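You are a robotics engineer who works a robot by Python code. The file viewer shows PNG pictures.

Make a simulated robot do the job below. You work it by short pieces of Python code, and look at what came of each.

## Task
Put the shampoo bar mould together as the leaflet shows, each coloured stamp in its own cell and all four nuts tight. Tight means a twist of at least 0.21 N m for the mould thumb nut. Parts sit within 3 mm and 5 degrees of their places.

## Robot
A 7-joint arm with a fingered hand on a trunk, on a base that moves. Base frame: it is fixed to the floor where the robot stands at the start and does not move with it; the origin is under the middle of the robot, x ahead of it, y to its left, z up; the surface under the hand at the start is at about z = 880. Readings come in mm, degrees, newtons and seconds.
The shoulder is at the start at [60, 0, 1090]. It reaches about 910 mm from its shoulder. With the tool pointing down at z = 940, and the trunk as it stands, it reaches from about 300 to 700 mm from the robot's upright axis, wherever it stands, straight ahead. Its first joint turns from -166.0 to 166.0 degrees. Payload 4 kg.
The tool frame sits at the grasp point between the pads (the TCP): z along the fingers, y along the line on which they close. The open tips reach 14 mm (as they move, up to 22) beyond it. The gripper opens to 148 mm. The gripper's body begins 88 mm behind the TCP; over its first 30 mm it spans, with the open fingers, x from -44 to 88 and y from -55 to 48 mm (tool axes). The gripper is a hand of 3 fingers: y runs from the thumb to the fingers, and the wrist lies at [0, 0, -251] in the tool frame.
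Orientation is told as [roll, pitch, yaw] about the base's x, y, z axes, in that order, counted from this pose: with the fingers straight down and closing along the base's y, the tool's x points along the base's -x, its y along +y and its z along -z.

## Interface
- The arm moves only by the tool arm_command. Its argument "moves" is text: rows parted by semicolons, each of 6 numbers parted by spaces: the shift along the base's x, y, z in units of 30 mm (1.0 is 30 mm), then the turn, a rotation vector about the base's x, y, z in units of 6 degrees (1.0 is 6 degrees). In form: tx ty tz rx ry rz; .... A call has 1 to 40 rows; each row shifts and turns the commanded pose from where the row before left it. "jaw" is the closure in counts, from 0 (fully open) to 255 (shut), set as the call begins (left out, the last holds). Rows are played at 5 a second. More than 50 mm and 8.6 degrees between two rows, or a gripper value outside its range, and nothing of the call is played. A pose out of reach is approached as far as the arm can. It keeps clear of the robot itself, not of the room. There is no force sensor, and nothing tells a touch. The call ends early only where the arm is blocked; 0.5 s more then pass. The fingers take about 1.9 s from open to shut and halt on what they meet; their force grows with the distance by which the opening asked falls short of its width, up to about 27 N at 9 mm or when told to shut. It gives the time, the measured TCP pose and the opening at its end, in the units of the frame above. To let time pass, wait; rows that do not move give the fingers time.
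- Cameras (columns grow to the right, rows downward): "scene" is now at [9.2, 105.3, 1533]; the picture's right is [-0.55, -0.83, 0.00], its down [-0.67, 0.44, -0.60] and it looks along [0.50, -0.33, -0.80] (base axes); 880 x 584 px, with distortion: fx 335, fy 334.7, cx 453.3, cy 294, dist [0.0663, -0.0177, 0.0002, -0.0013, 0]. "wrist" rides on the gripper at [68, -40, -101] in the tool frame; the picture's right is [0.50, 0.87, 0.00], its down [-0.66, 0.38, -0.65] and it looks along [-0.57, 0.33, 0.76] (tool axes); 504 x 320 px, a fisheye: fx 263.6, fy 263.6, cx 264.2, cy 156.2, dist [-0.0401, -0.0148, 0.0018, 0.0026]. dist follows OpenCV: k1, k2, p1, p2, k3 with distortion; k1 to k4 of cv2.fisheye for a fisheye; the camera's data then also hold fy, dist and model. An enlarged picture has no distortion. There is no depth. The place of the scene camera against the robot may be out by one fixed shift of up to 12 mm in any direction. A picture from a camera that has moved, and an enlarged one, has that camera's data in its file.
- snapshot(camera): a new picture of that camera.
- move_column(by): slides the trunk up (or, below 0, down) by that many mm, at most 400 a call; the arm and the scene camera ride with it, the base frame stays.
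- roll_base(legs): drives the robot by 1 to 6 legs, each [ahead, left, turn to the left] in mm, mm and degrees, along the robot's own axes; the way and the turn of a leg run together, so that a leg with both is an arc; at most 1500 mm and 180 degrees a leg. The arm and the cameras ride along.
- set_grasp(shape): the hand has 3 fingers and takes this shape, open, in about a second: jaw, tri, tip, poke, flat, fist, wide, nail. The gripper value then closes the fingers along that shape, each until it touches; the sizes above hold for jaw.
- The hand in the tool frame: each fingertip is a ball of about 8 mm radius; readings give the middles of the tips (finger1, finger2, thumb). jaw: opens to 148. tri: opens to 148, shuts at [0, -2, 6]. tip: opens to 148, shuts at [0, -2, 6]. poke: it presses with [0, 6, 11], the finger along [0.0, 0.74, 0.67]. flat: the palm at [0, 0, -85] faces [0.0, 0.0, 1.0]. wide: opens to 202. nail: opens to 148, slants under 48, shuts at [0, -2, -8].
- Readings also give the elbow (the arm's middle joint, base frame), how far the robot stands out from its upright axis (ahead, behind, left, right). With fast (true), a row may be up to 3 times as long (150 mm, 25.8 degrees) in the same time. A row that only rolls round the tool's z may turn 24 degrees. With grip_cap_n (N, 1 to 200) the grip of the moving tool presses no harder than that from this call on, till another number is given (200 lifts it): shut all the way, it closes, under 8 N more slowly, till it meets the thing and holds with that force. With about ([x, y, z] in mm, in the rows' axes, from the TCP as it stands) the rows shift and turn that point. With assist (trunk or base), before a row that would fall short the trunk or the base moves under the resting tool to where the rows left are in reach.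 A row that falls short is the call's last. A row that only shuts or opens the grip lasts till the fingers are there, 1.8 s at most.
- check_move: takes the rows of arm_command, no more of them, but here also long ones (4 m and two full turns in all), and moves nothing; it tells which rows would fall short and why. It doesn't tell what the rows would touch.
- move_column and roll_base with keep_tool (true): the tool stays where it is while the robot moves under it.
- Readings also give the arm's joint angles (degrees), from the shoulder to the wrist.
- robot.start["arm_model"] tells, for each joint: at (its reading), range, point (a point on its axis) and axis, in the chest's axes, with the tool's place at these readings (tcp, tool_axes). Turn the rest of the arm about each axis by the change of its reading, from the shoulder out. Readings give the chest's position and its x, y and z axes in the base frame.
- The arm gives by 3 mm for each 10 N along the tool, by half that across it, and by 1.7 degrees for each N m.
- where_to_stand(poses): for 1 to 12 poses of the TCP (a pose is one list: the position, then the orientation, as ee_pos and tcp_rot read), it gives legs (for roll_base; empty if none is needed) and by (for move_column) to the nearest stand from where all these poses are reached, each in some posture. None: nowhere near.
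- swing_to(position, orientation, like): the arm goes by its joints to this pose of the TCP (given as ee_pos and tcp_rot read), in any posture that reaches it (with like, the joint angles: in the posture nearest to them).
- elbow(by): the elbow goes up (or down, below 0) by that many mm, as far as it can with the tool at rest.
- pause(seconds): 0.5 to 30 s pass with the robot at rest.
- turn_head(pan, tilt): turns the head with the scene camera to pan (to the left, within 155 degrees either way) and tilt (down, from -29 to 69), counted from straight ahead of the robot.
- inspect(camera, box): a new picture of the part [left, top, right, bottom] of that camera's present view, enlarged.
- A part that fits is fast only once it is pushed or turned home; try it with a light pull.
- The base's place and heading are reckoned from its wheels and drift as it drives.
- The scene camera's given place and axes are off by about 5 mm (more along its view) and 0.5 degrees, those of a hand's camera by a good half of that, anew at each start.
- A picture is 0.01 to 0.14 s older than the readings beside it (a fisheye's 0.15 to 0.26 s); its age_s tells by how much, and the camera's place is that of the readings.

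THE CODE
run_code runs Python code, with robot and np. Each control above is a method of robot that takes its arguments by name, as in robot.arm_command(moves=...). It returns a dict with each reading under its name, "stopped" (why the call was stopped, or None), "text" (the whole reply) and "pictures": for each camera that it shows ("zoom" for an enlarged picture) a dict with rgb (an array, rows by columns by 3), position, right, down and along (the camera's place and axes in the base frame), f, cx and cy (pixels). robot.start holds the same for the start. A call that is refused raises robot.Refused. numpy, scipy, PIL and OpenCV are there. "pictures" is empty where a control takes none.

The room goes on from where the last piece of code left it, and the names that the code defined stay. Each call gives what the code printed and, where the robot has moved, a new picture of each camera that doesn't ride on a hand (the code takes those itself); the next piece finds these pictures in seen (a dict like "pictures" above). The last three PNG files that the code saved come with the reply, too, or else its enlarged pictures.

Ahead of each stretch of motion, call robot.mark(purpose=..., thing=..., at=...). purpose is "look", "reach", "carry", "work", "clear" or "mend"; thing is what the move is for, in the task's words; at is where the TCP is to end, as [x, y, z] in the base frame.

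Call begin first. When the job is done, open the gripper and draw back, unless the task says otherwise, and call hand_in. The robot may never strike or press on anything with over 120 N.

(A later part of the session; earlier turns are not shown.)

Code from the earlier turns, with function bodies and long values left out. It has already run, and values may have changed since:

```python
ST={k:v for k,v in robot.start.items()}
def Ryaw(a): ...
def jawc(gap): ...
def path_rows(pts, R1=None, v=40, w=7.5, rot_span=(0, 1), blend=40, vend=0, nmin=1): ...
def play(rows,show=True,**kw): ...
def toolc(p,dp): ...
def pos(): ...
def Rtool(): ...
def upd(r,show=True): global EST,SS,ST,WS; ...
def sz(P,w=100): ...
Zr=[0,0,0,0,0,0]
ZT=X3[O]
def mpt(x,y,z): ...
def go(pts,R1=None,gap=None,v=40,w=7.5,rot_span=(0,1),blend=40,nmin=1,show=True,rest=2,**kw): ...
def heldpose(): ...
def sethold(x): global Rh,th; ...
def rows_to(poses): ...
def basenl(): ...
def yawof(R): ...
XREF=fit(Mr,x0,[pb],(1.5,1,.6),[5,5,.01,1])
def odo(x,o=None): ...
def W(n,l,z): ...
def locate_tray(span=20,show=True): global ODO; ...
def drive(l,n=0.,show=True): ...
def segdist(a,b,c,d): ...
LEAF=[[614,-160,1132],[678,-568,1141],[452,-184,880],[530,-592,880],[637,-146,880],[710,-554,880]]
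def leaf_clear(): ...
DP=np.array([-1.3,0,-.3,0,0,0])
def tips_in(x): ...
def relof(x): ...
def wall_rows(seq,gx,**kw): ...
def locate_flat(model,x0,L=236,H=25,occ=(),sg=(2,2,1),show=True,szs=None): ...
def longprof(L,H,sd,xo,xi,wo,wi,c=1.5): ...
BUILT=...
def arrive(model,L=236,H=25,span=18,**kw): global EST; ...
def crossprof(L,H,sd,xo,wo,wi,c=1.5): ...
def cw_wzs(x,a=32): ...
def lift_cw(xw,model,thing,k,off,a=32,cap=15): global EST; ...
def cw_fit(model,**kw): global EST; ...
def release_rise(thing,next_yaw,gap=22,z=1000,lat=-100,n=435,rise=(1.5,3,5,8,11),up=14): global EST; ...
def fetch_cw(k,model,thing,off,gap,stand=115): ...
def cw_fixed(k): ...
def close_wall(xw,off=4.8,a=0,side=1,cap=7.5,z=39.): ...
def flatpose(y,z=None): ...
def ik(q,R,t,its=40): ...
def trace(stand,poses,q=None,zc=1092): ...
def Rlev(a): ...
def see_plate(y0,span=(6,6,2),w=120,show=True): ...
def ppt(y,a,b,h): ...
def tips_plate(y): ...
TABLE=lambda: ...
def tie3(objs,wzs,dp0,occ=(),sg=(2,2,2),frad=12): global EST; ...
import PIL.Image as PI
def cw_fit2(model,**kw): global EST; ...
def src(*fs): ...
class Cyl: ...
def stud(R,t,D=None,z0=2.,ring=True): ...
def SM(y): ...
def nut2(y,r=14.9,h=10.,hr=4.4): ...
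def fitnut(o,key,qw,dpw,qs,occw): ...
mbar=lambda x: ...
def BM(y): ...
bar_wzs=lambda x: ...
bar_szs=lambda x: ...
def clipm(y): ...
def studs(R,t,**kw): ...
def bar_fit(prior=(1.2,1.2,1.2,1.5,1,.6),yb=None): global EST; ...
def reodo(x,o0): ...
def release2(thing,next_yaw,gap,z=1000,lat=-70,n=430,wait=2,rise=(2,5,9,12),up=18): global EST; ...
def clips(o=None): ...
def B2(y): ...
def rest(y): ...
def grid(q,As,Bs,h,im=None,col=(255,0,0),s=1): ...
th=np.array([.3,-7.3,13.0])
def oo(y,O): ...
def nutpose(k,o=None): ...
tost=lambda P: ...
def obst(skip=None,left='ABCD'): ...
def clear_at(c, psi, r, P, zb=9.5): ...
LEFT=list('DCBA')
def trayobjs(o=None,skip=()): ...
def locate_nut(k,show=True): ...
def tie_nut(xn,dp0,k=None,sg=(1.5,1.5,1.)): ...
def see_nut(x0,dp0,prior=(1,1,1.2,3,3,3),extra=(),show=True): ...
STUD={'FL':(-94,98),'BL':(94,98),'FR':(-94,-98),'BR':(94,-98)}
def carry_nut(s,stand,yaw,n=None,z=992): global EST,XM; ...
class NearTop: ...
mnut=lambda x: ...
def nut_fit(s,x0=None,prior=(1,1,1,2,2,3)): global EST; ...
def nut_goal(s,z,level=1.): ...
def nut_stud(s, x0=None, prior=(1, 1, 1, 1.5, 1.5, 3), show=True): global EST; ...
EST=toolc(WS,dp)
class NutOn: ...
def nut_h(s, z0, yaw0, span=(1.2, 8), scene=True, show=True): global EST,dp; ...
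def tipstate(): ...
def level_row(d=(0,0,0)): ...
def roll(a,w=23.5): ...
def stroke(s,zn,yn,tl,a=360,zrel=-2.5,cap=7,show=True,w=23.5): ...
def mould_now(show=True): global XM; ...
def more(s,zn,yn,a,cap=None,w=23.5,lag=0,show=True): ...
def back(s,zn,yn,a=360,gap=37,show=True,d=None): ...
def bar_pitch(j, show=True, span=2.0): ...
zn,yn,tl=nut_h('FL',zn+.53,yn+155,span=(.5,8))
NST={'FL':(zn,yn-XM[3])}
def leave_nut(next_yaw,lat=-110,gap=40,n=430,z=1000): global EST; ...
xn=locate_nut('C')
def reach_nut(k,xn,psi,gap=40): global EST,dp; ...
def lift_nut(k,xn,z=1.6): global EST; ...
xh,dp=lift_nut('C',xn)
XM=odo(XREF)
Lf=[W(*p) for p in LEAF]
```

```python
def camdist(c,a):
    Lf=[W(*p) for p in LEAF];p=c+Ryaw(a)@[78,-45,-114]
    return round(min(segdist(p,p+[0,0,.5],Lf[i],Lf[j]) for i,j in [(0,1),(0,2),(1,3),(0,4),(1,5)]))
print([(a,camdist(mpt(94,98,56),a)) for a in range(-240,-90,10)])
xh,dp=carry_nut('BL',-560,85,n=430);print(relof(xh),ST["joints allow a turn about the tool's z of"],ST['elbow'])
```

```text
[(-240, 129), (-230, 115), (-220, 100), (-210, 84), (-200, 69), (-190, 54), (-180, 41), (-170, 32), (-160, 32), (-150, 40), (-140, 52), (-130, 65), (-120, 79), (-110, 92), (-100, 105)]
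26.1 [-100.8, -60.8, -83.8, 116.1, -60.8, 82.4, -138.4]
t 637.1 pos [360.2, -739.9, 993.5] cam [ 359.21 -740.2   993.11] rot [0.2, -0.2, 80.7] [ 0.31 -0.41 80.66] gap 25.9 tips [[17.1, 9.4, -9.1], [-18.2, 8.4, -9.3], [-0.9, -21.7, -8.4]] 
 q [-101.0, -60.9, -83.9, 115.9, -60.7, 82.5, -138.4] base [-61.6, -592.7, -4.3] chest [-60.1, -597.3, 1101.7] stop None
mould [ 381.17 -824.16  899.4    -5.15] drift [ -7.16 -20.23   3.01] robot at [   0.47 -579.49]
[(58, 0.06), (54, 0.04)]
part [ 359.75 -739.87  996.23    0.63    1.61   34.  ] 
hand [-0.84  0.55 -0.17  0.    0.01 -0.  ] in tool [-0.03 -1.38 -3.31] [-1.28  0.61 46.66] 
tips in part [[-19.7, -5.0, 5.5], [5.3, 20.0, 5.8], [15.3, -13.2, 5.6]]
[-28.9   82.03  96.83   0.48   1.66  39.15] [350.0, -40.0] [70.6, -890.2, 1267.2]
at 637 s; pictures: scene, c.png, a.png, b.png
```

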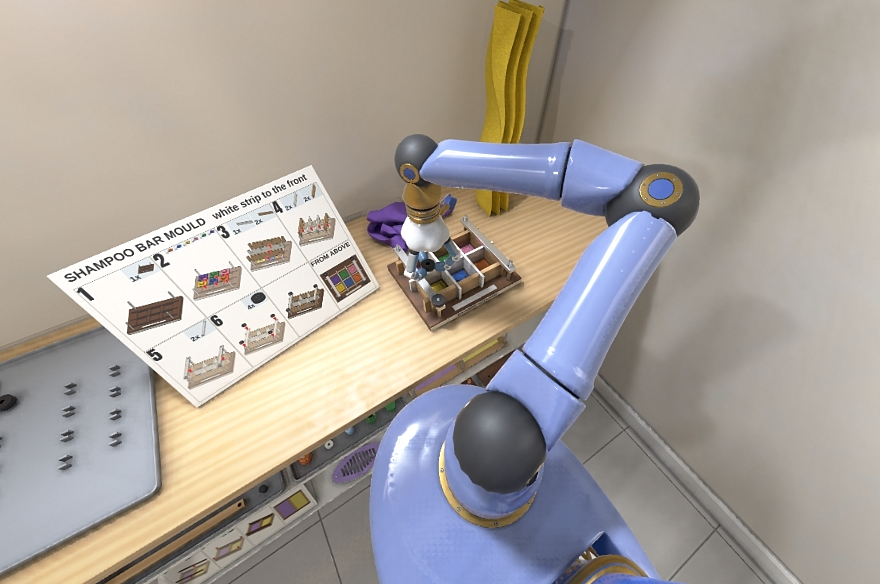

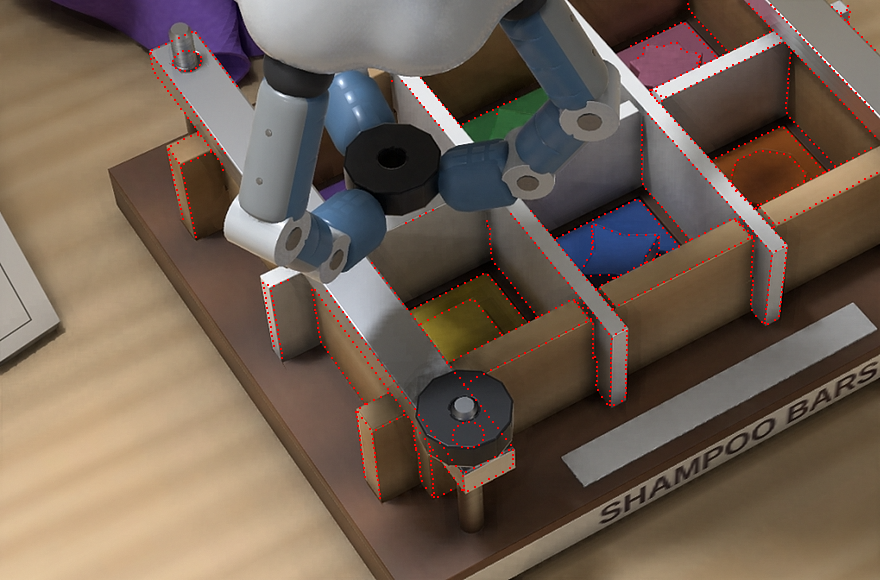

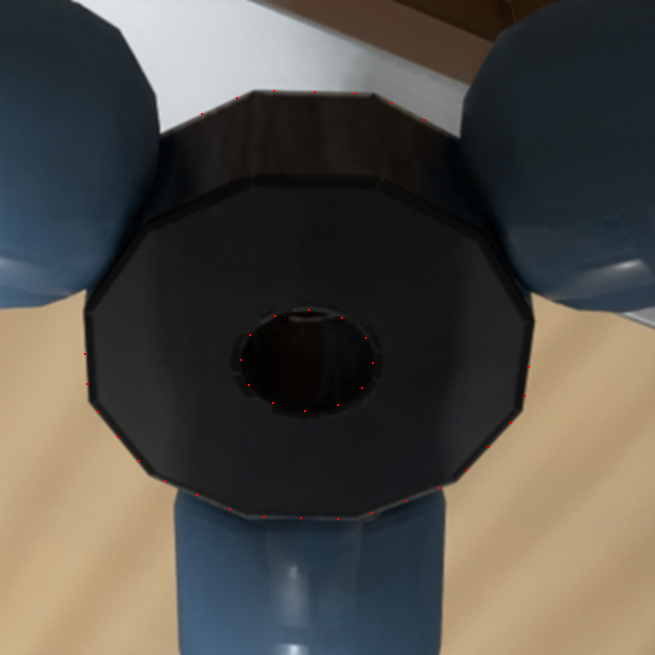

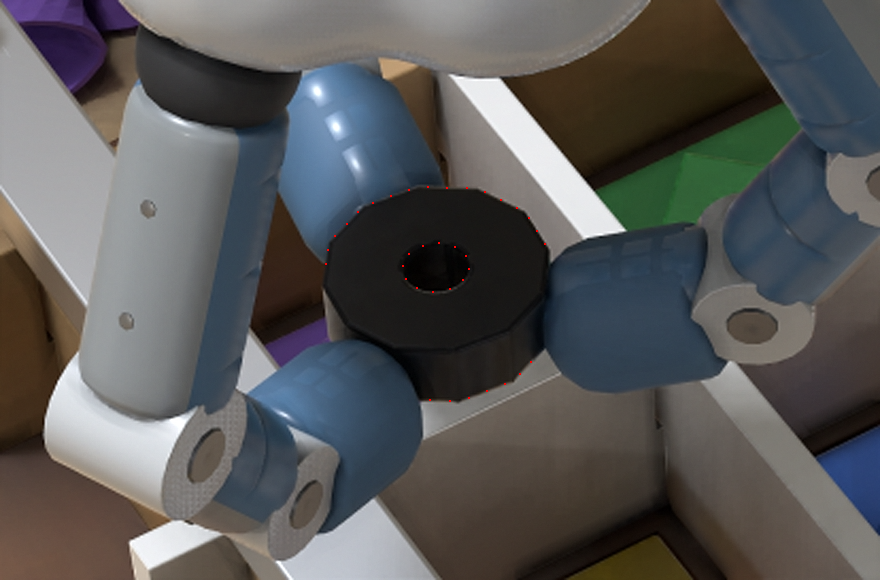

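```python
BUILT.append((mnut,np.array([-94,98,NST['FL'][0],0,0,NST['FL'][1]%30])));IN={'FL':len(BUILT)-1};JL=len(BUILT)-2;JR=JL-1
def hover_nut(s,yaw):
    global XM,dp
    R=Ryaw(yaw);tg=mpt(*STUD[s],74.5)-R@th;go([tg+[0,0,14],tg],R,v=20,w=4,blend=12,rot_span=(0,.7));return nut_fit(s)
xh,dp,rel=hover_nut('BL',89);leaf_clear()
```

```text
t 639.7 pos [483.0, -734.8, 970.8] cam [ 482.32 -734.2   971.92] rot [0.0, 0.3, 88.7] [-0.    0.23 88.65] gap 25.9 tips [[17.1, 9.4, -9.1], [-18.2, 8.4, -9.3], [-0.9, -21.7, -8.4]] 
 q [-123.2, -66.1, -94.9, 90.9, -66.3, 85.3, -150.9] base [-61.6, -592.5, -4.3] chest [-60.1, -597.5, 1101.7] stop None
[(68, 0.09), (355, 0.1), (160, 0.08), (2395, 0.15)]
mould [ 381.2  -824.07  899.48   -5.19] hand [-0.68 -0.92  0.57 -0.02 -0.12  0.03] 
in tool [-0.83 -0.99 -2.66] [-2.7  -0.12 47.05] 
in mould frame [92.91 98.58 75.66  0.75  2.29 46.8 ] ends [[92.91, 98.58, 75.66], [92.91, 98.58, 75.66]]
off stud [-1.09  0.58]
axis distance to leaflet: forearm 178 hand 86 camera 170
at 640 s; pictures: scene, a.png, b.png
```

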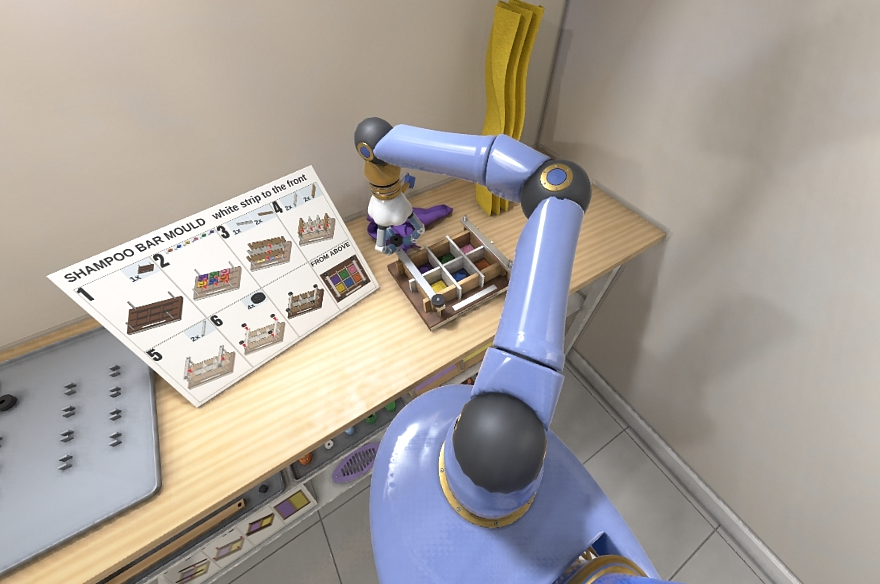

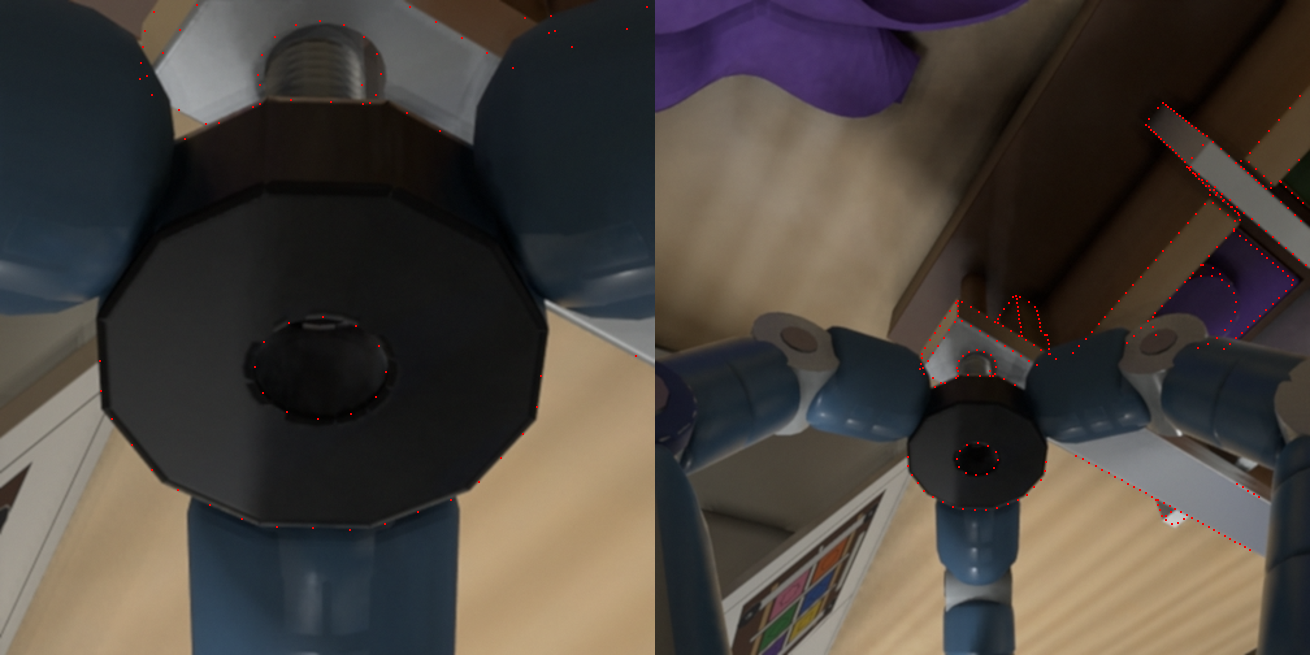

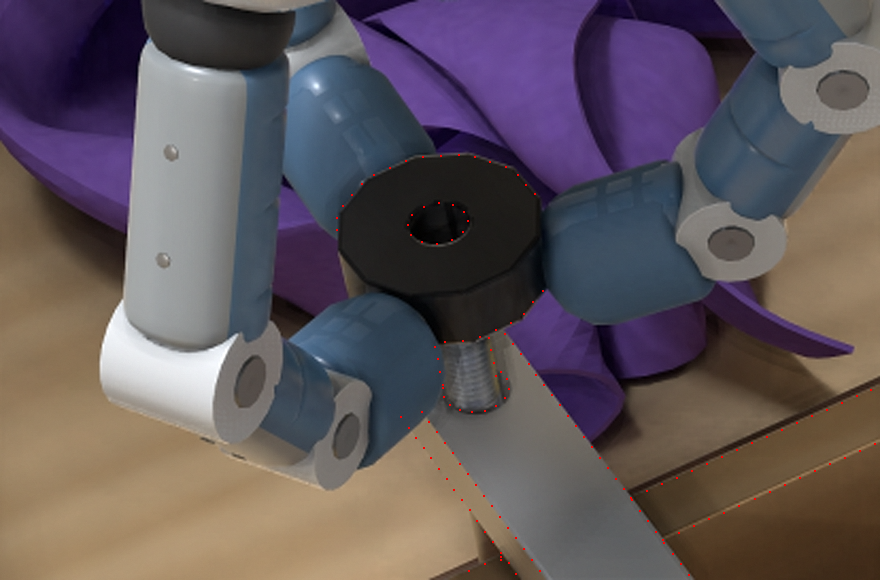

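```python
def lower_nut(s,zs,nal=2):
    global EST
    EST=toolc(WS,dp);x=heldpose();R=Rtool();P=[]
    for i,z in enumerate(zs):
        t=mpt(*STUD[s],z);t[:2]=x[:2]+(t[:2]-x[:2])*min(1,(i+1)/nal);P.append((R,t-R@th))
    play(list(rows_to(P))+[Zr,Zr],show=False);print(tipstate())
lower_nut('BL',(74,72.2,70.3,68.3,66));xh,dp,rel=nut_fit('BL',prior=(1,1,2,2,2,3))
```

```text
('r', array([19.5, 20. , 21.7]), 'swing', array([-1.2,  5.2, -2.4]), 'z', array([-9.1, -9.3, -8.4]))
[(75, 0.12), (331, 0.14), (174, 0.11), (2369, 0.15)]
mould [ 381.27 -824.11  899.49   -5.18] hand [ 0.16 -0.76  2.11  0.   -0.32 -0.02] 
in tool [-0.86 -0.8  -2.64] [-2.94  0.4  46.86] 
in mould frame [93.74 98.28 65.92  0.45  2.44 46.92] ends [[93.74, 98.28, 65.92], [93.74, 98.28, 65.92]]
off stud [-0.26  0.28]
at 641 s; pictures: scene, a.png, b.png
```

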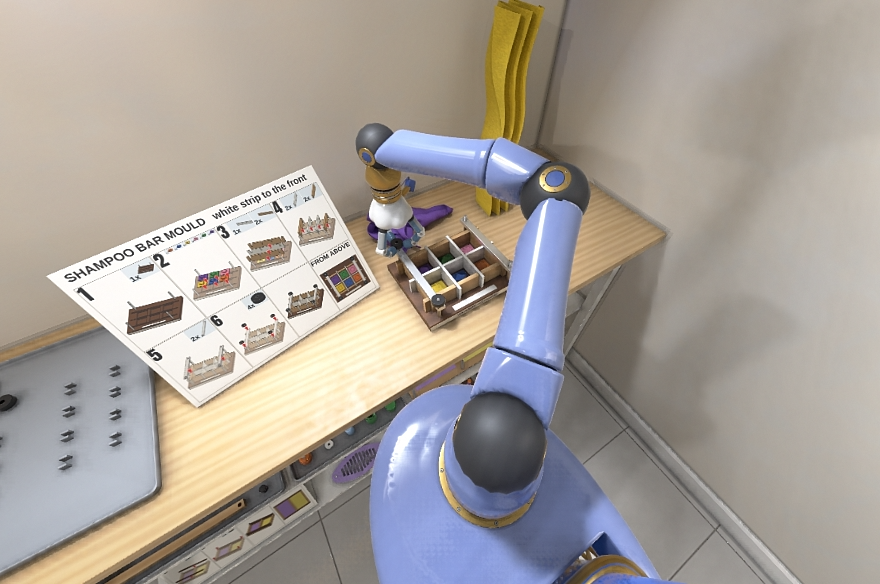

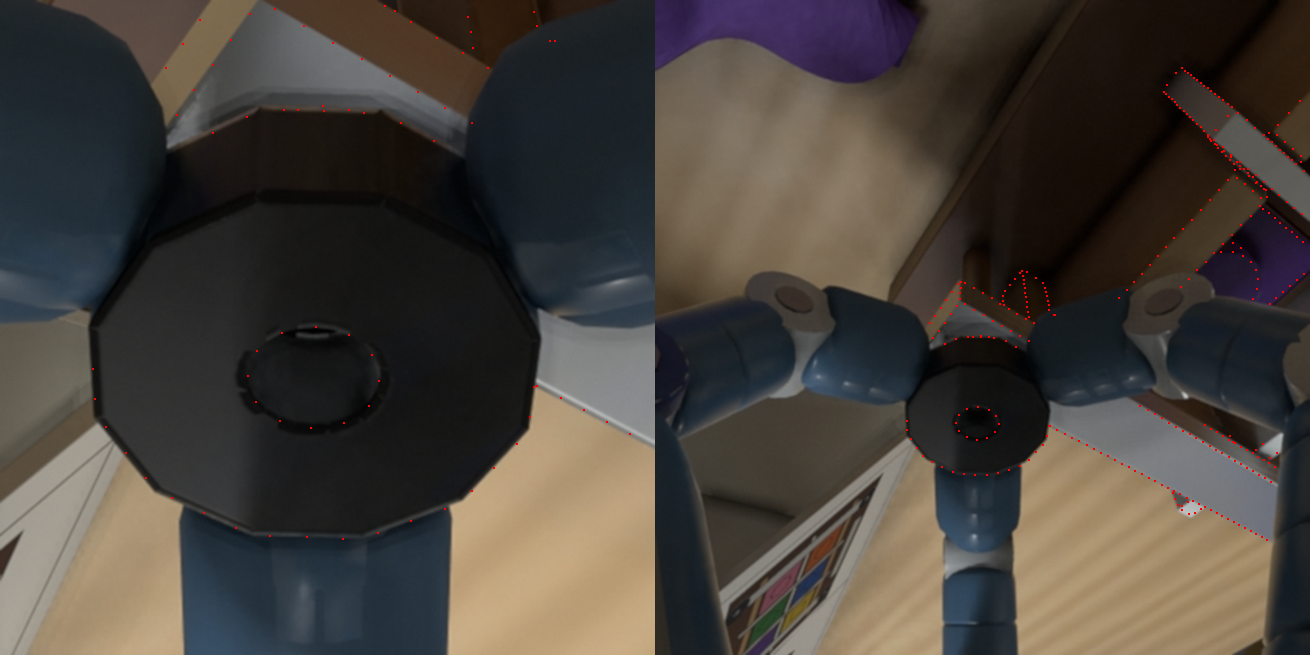

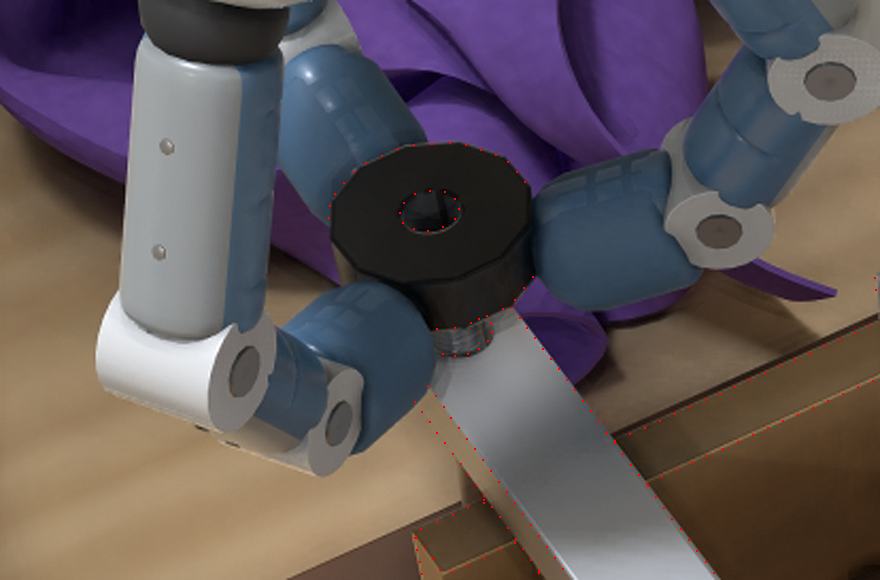

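```python
robot.mark(purpose='work',thing='mould thumb nut',at=list(map(float,mpt(94,98,53))))
lower_nut('BL',(63.8,61.5,59.6,58.5));EST=toolc(WS,dp);dp[2]=.5
zn,yn,tl=nut_h('BL',59.7,xh[5],show=False);Y00=yn
def first_turn(s,zn,yn,tl,a):
    play([level_row([-tl[0]*.8,-tl[1]*.8,-.4])]+roll(-a)+[Zr,Zr],jaw=255,grip_cap_n=7,show=False);print(ST['joint angles'],tipstate())
    return nut_h(s,zn-1.25*a/360,yn-a+3,span=(1.,7))
zn,yn,tl=first_turn('BL',zn,yn,tl,218);leaf_clear()
```

```text
('r', array([19.7, 20. , 20.4]), 'swing', array([-0.2,  5.2,  0. ]), 'z', array([-9.4, -9.3, -9.7]))
[(148, 0.09), (139, 0.08)]
nut z 59.31 (sd 0.13) yaw 42.0  tool-nut [-0.76 -1.09 -3.18] tool yaw 88.72 rel 16.7 hand [ 0.01 -0.55  0.6 ] shift [-0.35  0.04]
[-133.5, -46.4, -125.5, 90.8, -40.7, 65.0, 52.4] ('r', array([19.1, 19. , 20.4]), 'swing', array([-1.6,  1. ,  0. ]), 'z', array([-8.7, -8.9, -9.7]))
[(151, 0.06), (85, 0.07)]
nut z 58.51 (sd 0.14) yaw -174.3  tool-nut [ 0.82 -0.28 -3.48] tool yaw -128.98 rel 15.3 hand [0.04 0.33 0.54] shift [-0.3  -0.02]
axis distance to leaflet: forearm 167 hand 82 camera 66
at 645 s; pictures: scene, a.png
```

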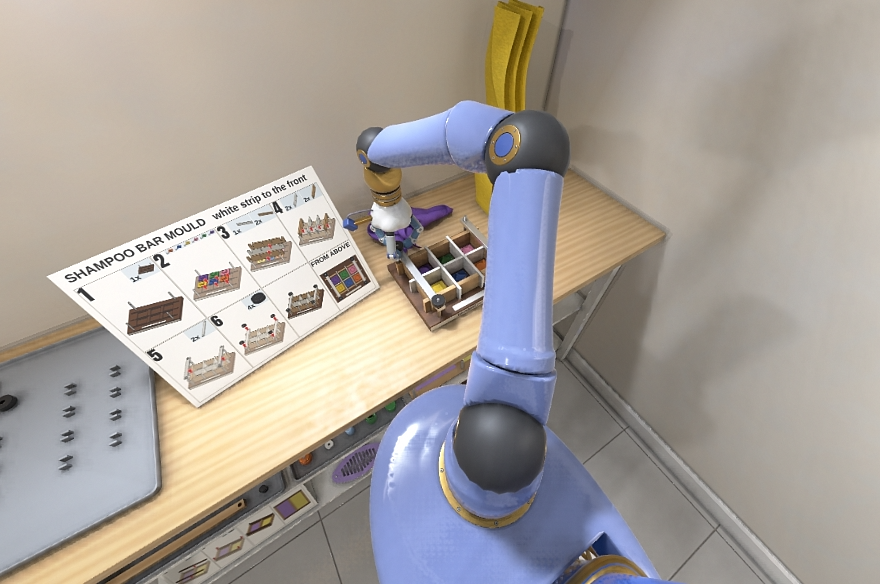

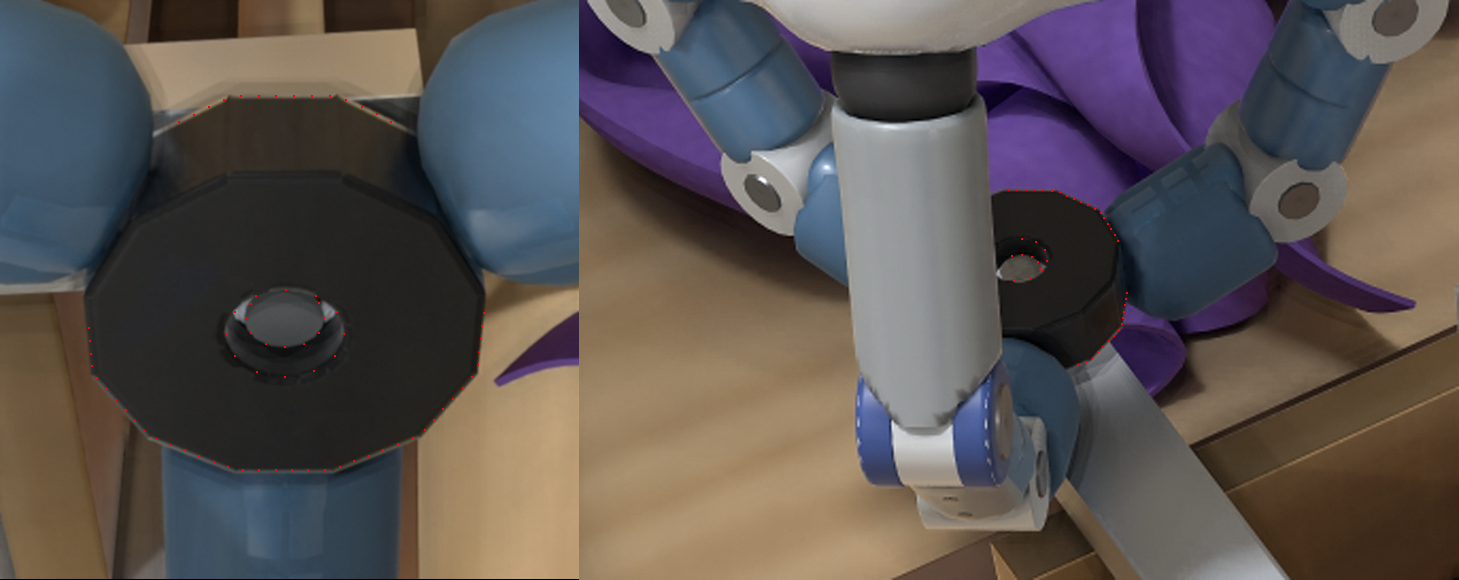

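```python
def cycle(s,zn,yn,tl,a,top,zrel=-2.4,show=False,cap=7):
    y=yawof(Rtool());y=y-360 if y>top-100 else y
    want=yn+15+30*np.round((top-yn-15)/30);b=want-y
    zn,yn,tl=back(s,zn,yn,b,show=False)
    return stroke(s,zn,yn,tl,a,zrel=zrel,show=show,cap=cap)
zn,yn,tl=cycle('BL',zn,yn,tl,243,108)
zn,yn,tl=cycle('BL',zn,yn,tl,243,108,show=True);leaf_clear()
```

```text
q [-123.2, -71.6, -92.3, 91.2, -71.4, 87.6, -171.5] allow [360.0, 0.0] tilt [0.3, -0.1]
[(179, 0.09), (110, 0.07)]
nut z 58.58 (sd 0.13) yaw -174.1  tool-nut [ 0.58 -0.37 -4.64] tool yaw 110.83 rel 14.9 hand [-0.75 -1.02  0.31] shift [-0.36  0.04]
q [-132.6, -46.6, -124.4, 91.1, -41.1, 65.0, 56.2] ('r', array([20.2, 19.5, 21. ]), 'swing', array([-1.7,  0.5,  1.1]), 'z', array([-8.3, -7.6, -8.9]))
[(159, 0.06), (122, 0.05)]
nut z 57.77 (sd 0.11) yaw -412.9  tool-nut [ 0.62  0.14 -2.07] tool yaw -132.52 rel 10.4 hand [-1.3  -0.7   0.57] shift [-0.25  0.05]
q [-123.0, -71.5, -91.8, 91.5, -71.5, 87.7, -172.9] allow [360.0, 0.0] tilt [-0.1, -0.2]
[(187, 0.06), (90, 0.06)]
nut z 57.77 (sd 0.12) yaw -412.6  tool-nut [-0.7   0.82 -1.89] tool yaw 112.26 rel 14.9 hand [-0.99 -0.61  1.46] shift [-0.17 -0.02]
q [-131.0, -48.7, -121.1, 91.1, -44.3, 66.4, 56.4] ('r', array([19.2, 20. , 20.8]), 'swing', array([-1.3,  2.7,  0. ]), 'z', array([-9. , -9.1, -9.2]))
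[(159, 0.05), (113, 0.07)]
nut z 57.04 (sd 0.10) yaw -652.6  tool-nut [ 1.17  0.48 -1.14] tool yaw -130.52 rel 12.1 hand [-0.17 -0.48  0.71] shift [-0.38  0.12]
axis distance to leaflet: forearm 170 hand 81 camera 65
at 660 s; pictures: scene, a.png
```

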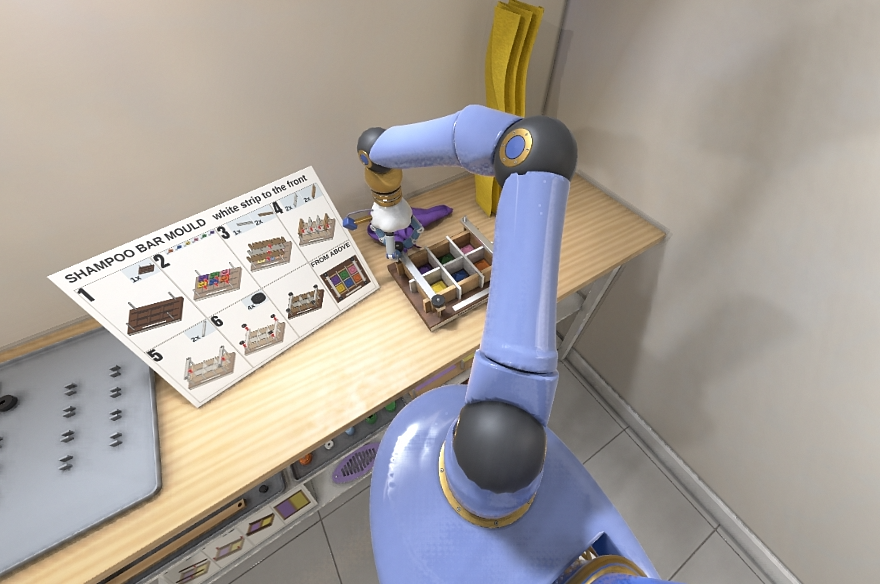

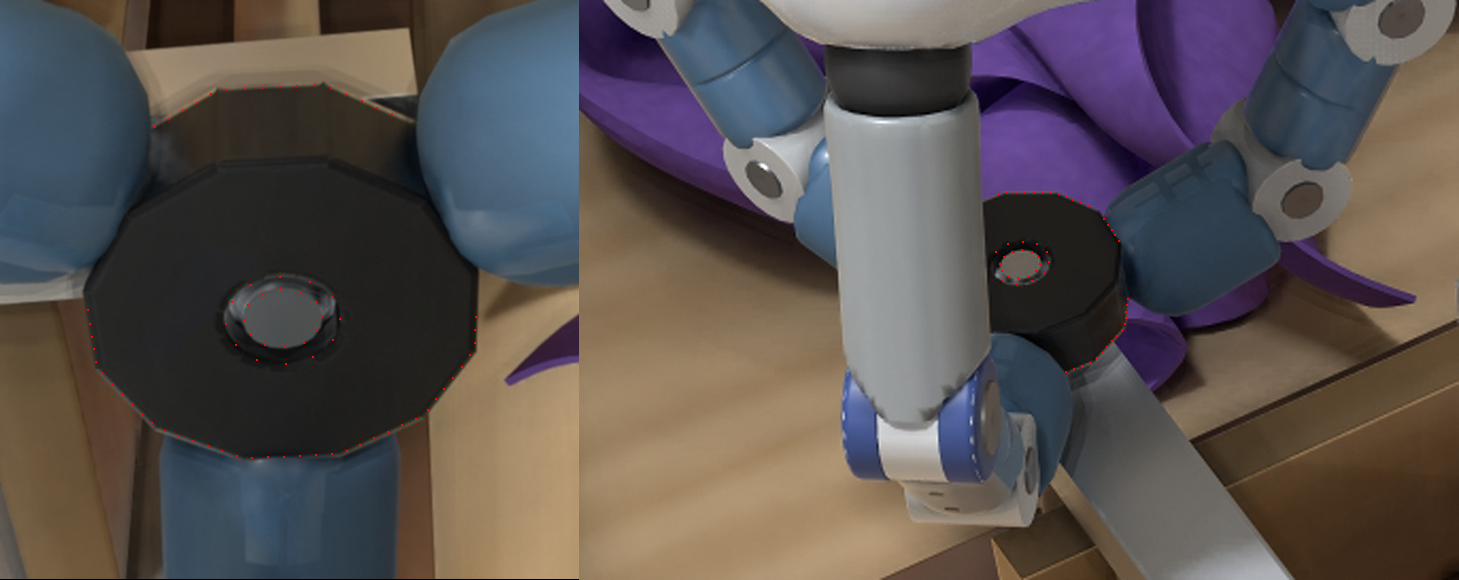

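```python
def run_down(s,zn,yn,tl,zend,top=104,low=-135,zrel=-2.4,nmax=6):
    for i in range(nmax):
        rem=(zn-zend)*360/1.25
        if rem<25: break
        y=yawof(Rtool());y=y-360 if y>low+330-20 and ST['joint angles'][6]>60 else y
        want=yn+15+30*np.floor((top-yn-15)/30);a=min(want-low,rem+3)
        zn,yn,tl=back(s,zn,yn,want-y,show=False);zn,yn,tl=stroke(s,zn,yn,tl,a,zrel=zrel if zn>56 else zrel+.3)
    return zn,yn,tl
zn,yn,tl=run_down('BL',zn,yn,tl,54.85,nmax=2)
```

```text
q [-123.3, -70.8, -92.9, 91.0, -70.8, 87.0, -143.6] allow [340.0, -30.0] tilt [0.1, 0.0]
[(182, 0.04), (171, 0.08)]
nut z 57.15 (sd 0.10) yaw -652.6  tool-nut [ 0.48 -1.57 -1.28] tool yaw 82.63 rel 15.2 hand [-0.74 -1.31  0.27] shift [-0.42  0.03]
q [-133.2, -46.0, -125.5, 91.3, -40.4, 64.4, 58.9] ('r', array([21.1, 19.4, 20.2]), 'swing', array([-0.2, -0.7,  1.1]), 'z', array([-9.3, -8.1, -9.3]))
[(162, 0.06), (127, 0.06)]
nut z 56.20 (sd 0.10) yaw -867.5  tool-nut [ 0.37  0.53 -1.82] tool yaw -135.47 rel 12.0 hand [-0.74  0.18  0.68] shift [-0.28  0.05]
q [-123.3, -69.0, -94.7, 91.7, -69.3, 84.9, -139.1] allow [330.0, -30.0] tilt [-0.2, 0.1]
[(187, 0.04), (184, 0.08)]
nut z 56.41 (sd 0.10) yaw -866.8  tool-nut [ 0.27  1.02 -1.3 ] tool yaw 78.00 rel 14.8 hand [-1.07 -0.29  0.47] shift [-0.46  0.05]
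q [-133.0, -46.7, -124.9, 91.2, -41.3, 64.8, 58.5] ('r', array([20.4, 19.2, 21.7]), 'swing', array([-2.6, -1. , -1.8]), 'z', array([-8.5, -9.4, -8.8]))
[(150, 0.05), (131, 0.07)]
nut z 55.41 (sd 0.10) yaw -1075.6  tool-nut [ 0.55  0.27 -2.26] tool yaw -134.46 rel 11.2 hand [-0.86 -0.6   0.86] shift [-0.35  0.02]
at 675 s; pictures: scene, a.png
```

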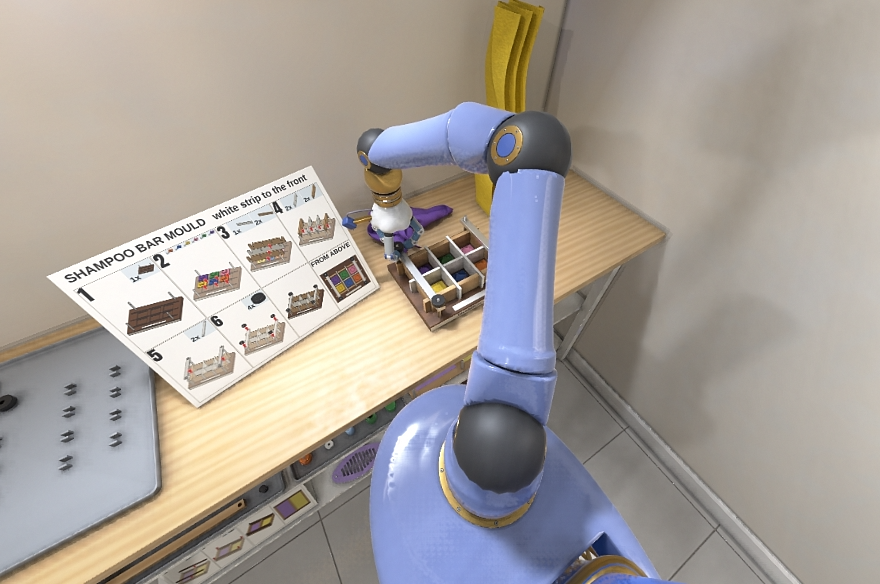

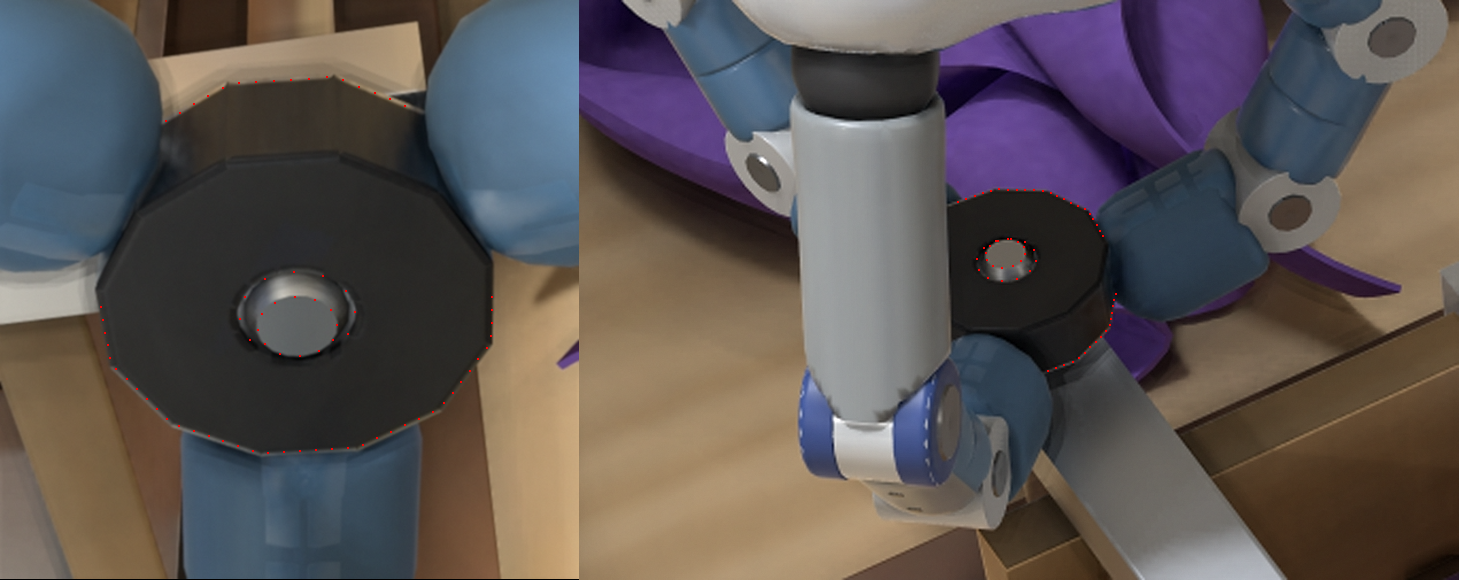

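```python
want=yn+15+30*np.floor((106-yn-15)/30);zn,yn,tl=back('BL',zn,yn,want-yawof(Rtool()),show=False)
zn,yn,tl=stroke('BL',zn,yn,tl,190,zrel=-2.1)
```

```text
q [-123.2, -69.4, -94.5, 91.6, -69.3, 85.3, -140.7] allow [340.0, -30.0] tilt [0.2, -0.1]
[(178, 0.07), (175, 0.08)]
nut z 55.40 (sd 0.11) yaw -1075.3  tool-nut [-0.85 -0.1  -1.73] tool yaw 79.47 rel 14.8 hand [-0.93 -1.17  0.84] shift [-0.43 -0.04]
q [-130.3, -50.1, -119.2, 91.1, -46.2, 67.4, 37.8] ('r', array([18.6, 20.9, 21.2]), 'swing', array([-3.4,  2.3,  0. ]), 'z', array([-8.8, -9.9, -9. ]))
[(143, 0.03), (40, 0.03)]
nut z 54.82 (sd 0.14) yaw -1261.2  tool-nut [ 0.84  1.14 -1.72] tool yaw -110.76 rel 10.4 hand [-1.82  0.1   0.37] shift [-0.22 -0.05]
at 682 s; pictures: scene, a.png
```

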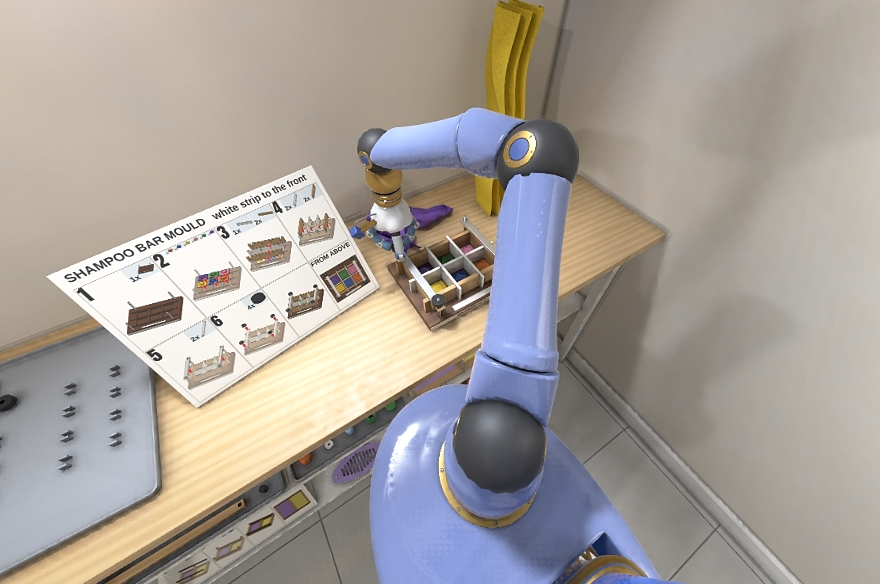

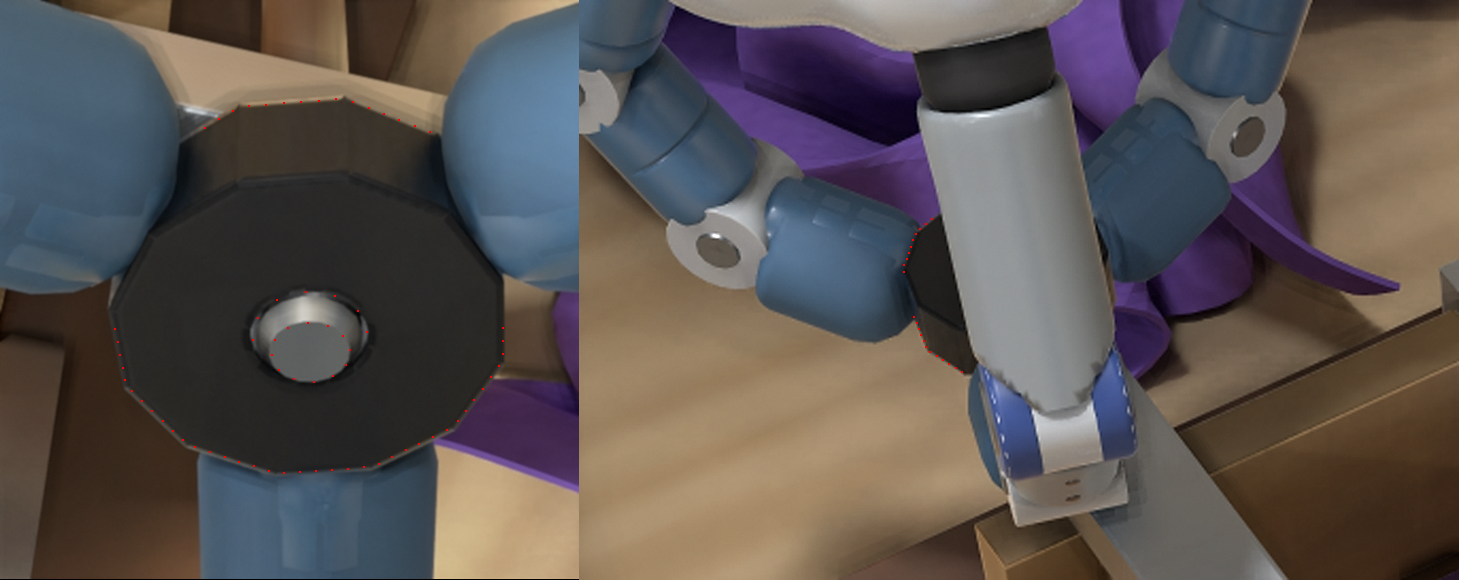

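```python
want=yn+15+30*np.floor((70-yn-15)/30);zn,yn,tl=back('BL',zn,yn,want-yawof(Rtool()),show=False)
zn,yn,tl=stroke('BL',zn,yn,tl,46,zrel=-2.1,cap=13)
```

```text
q [-123.6, -66.4, -97.5, 91.4, -66.6, 82.4, -106.6] allow [300.0, -70.0] tilt [-0.2, 0.0]
[(175, 0.07), (172, 0.09)]
nut z 54.98 (sd 0.10) yaw -1261.1  tool-nut [ 0.57 -0.47 -0.29] tool yaw 44.25 rel 15.4 hand [-1.04 -0.87  0.26] shift [-0.34 -0.02]
q [-124.5, -61.6, -103.1, 91.6, -61.0, 77.6, -62.6] ('r', array([19.3, 19.1, 21.4]), 'swing', array([-2.5, -1.9,  0.5]), 'z', array([-8.9, -9. , -8.6]))
[(146, 0.08), (49, 0.07)]
nut z 54.76 (sd 0.14) yaw -1301.8  tool-nut [-0.52  1.14 -3.26] tool yaw -2.18 rel 9.6 hand [-0.78  0.14  0.1 ] shift [-0.14  0.05]
at 687 s; pictures: scene, a.png
```

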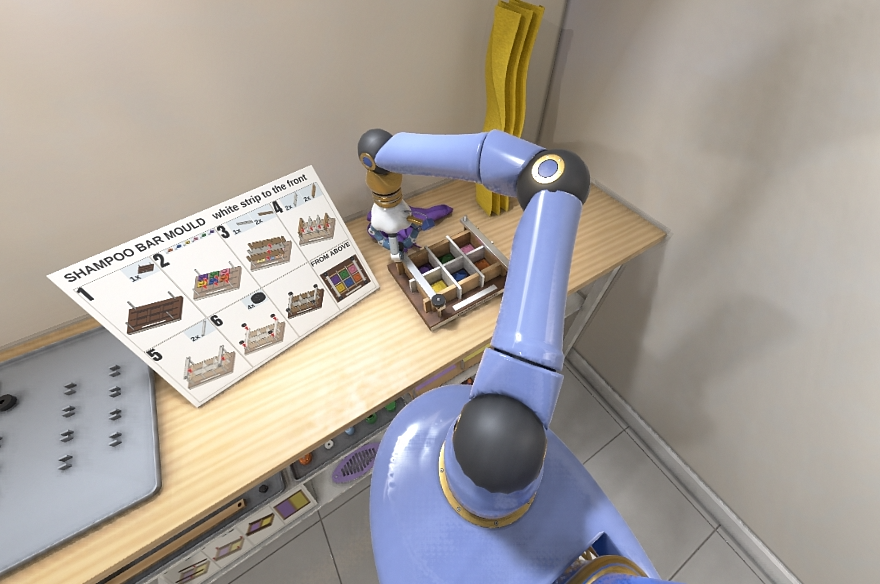

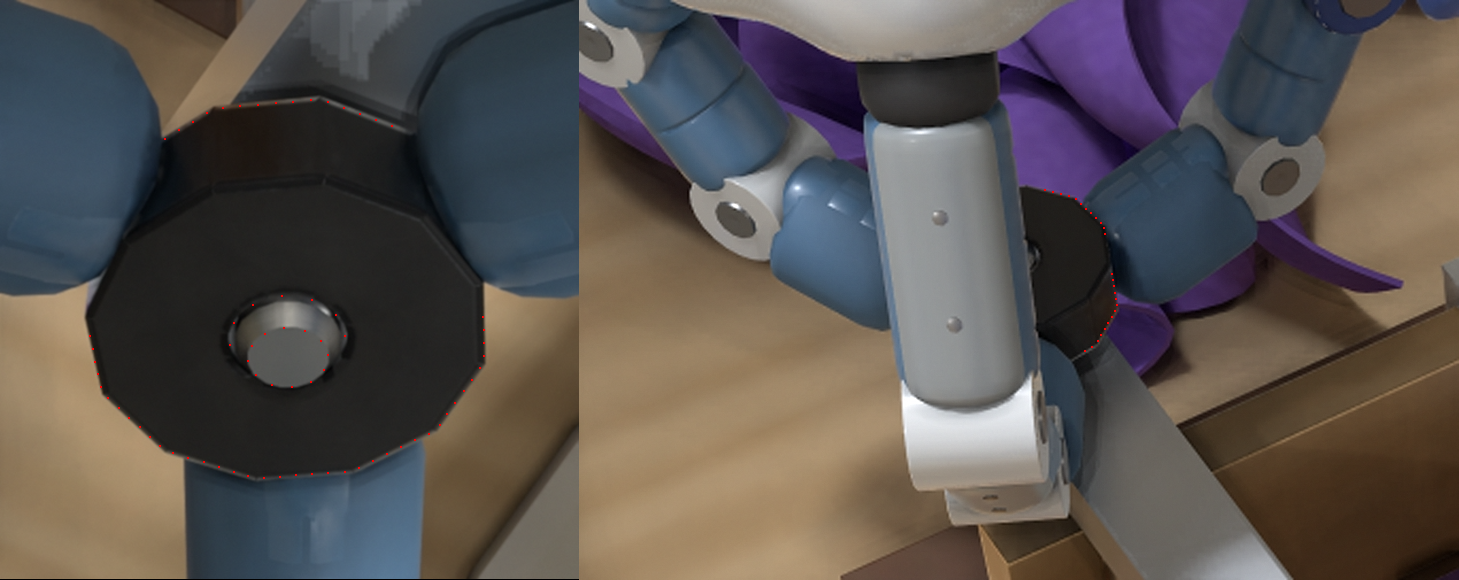

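```python
def nut_yaw(s,zn,yprev,amax):
    # nut's yaw now: it can have turned between 0 and amax clockwise
    return nut_h(s,zn,yprev-amax/2,span=(.3,amax/3.2))
def step(s,zn,yn,a,cap=None,w=12):
    kw={} if cap is None else dict(jaw=255,grip_cap_n=cap)
    y0=yawof(Rtool());r0=ST['tcp_rot'][2];play(roll(-a,w)+[Zr,Zr],show=False,**kw)
    z,y,tl=nut_yaw(s,zn,yn,a);d=(yn-y+3)%30-3
    print('   >> hand %.2f/%.1f nut %.1f'%((y0-yawof(Rtool()))%360,(r0-ST['tcp_rot'][2])%360,d),tipstate(),ST['finger_gap'],ST['stopped'])
    return z,yn-d,tl,d
for i in range(4):
    zn,yn,tl,d=step('BL',zn,yn,22)
    if d<19.5: break
```

```text
[(144, 0.03), (155, 0.05)]
nut z 54.55 (sd 0.10) yaw -1323.4  tool-nut [ 0.44  0.84 -3.55] tool yaw -24.18 rel 9.3 hand [0.19 0.27 0.16] shift [-0.46 -0.06]
   >> hand 22.00/22.2 nut 21.6 ('r', array([19.3, 20. , 21.4]), 'swing', array([-2.5, -3.8,  0.5]), 'z', array([-8.9, -9.5, -8.6])) 25.6 None
[(145, 0.09), (51, 0.11)]
nut z 54.60 (sd 0.14) yaw -1341.5  tool-nut [ 0.55  0.77 -3.7 ] tool yaw -46.37 rel 5.1 hand [0.02 0.67 0.29] shift [-0.16 -0.04]
   >> hand 22.19/22.1 nut 18.1 ('r', array([19.5, 20. , 21.4]), 'swing', array([ 0.5, -3.8,  0.5]), 'z', array([-8.6, -9.5, -8.6])) 25.3 None
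at 689 s; pictures: scene, a.png
```

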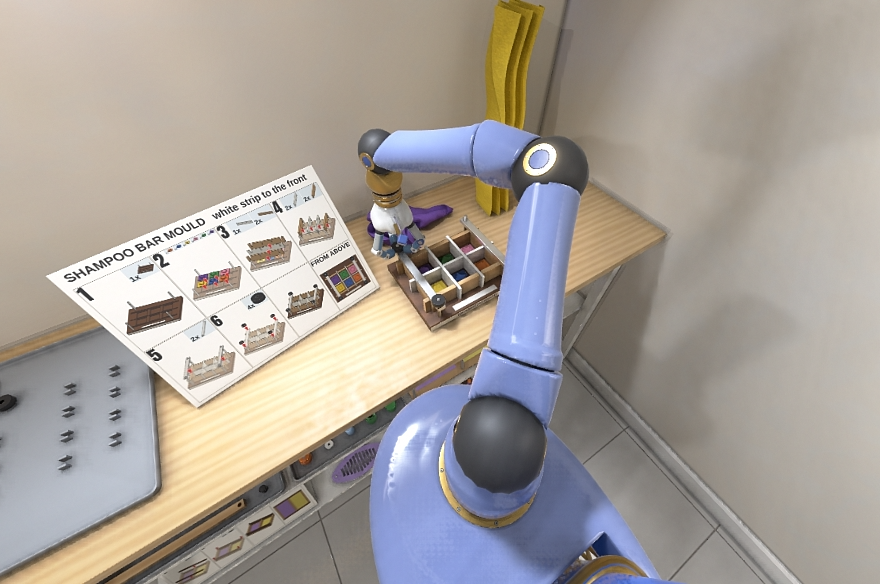

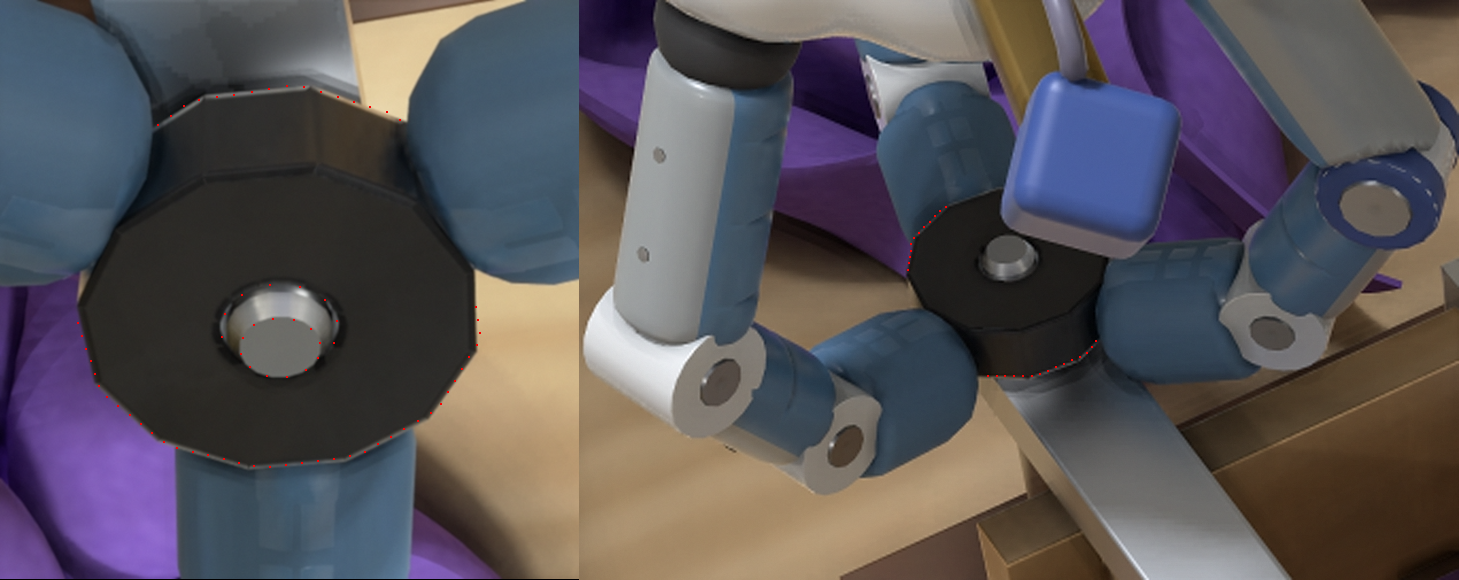

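```python
play([[-.3,-.5,1.3,0,0,0]],show=False);upd(robot.snapshot(camera='wrist'),False) if False else None
zn,yn,tl,d=step('BL',zn,yn,15)
```

```text
[(146, 0.06), (47, 0.05)]
nut z 54.55 (sd 0.14) yaw -1360.0  tool-nut [ 0.21  0.81 -2.89] tool yaw -61.34 rel 8.7 hand [-1.04 -0.22  0.13] shift [-0.15 -0.01]
   >> hand 15.07/15.0 nut 18.5 ('r', array([19.5, 20. , 21.4]), 'swing', array([ 0.5, -3.8,  0.5]), 'z', array([-8.6, -9.5, -8.6])) 25.3 None
at 690 s; pictures: scene, a.png
```

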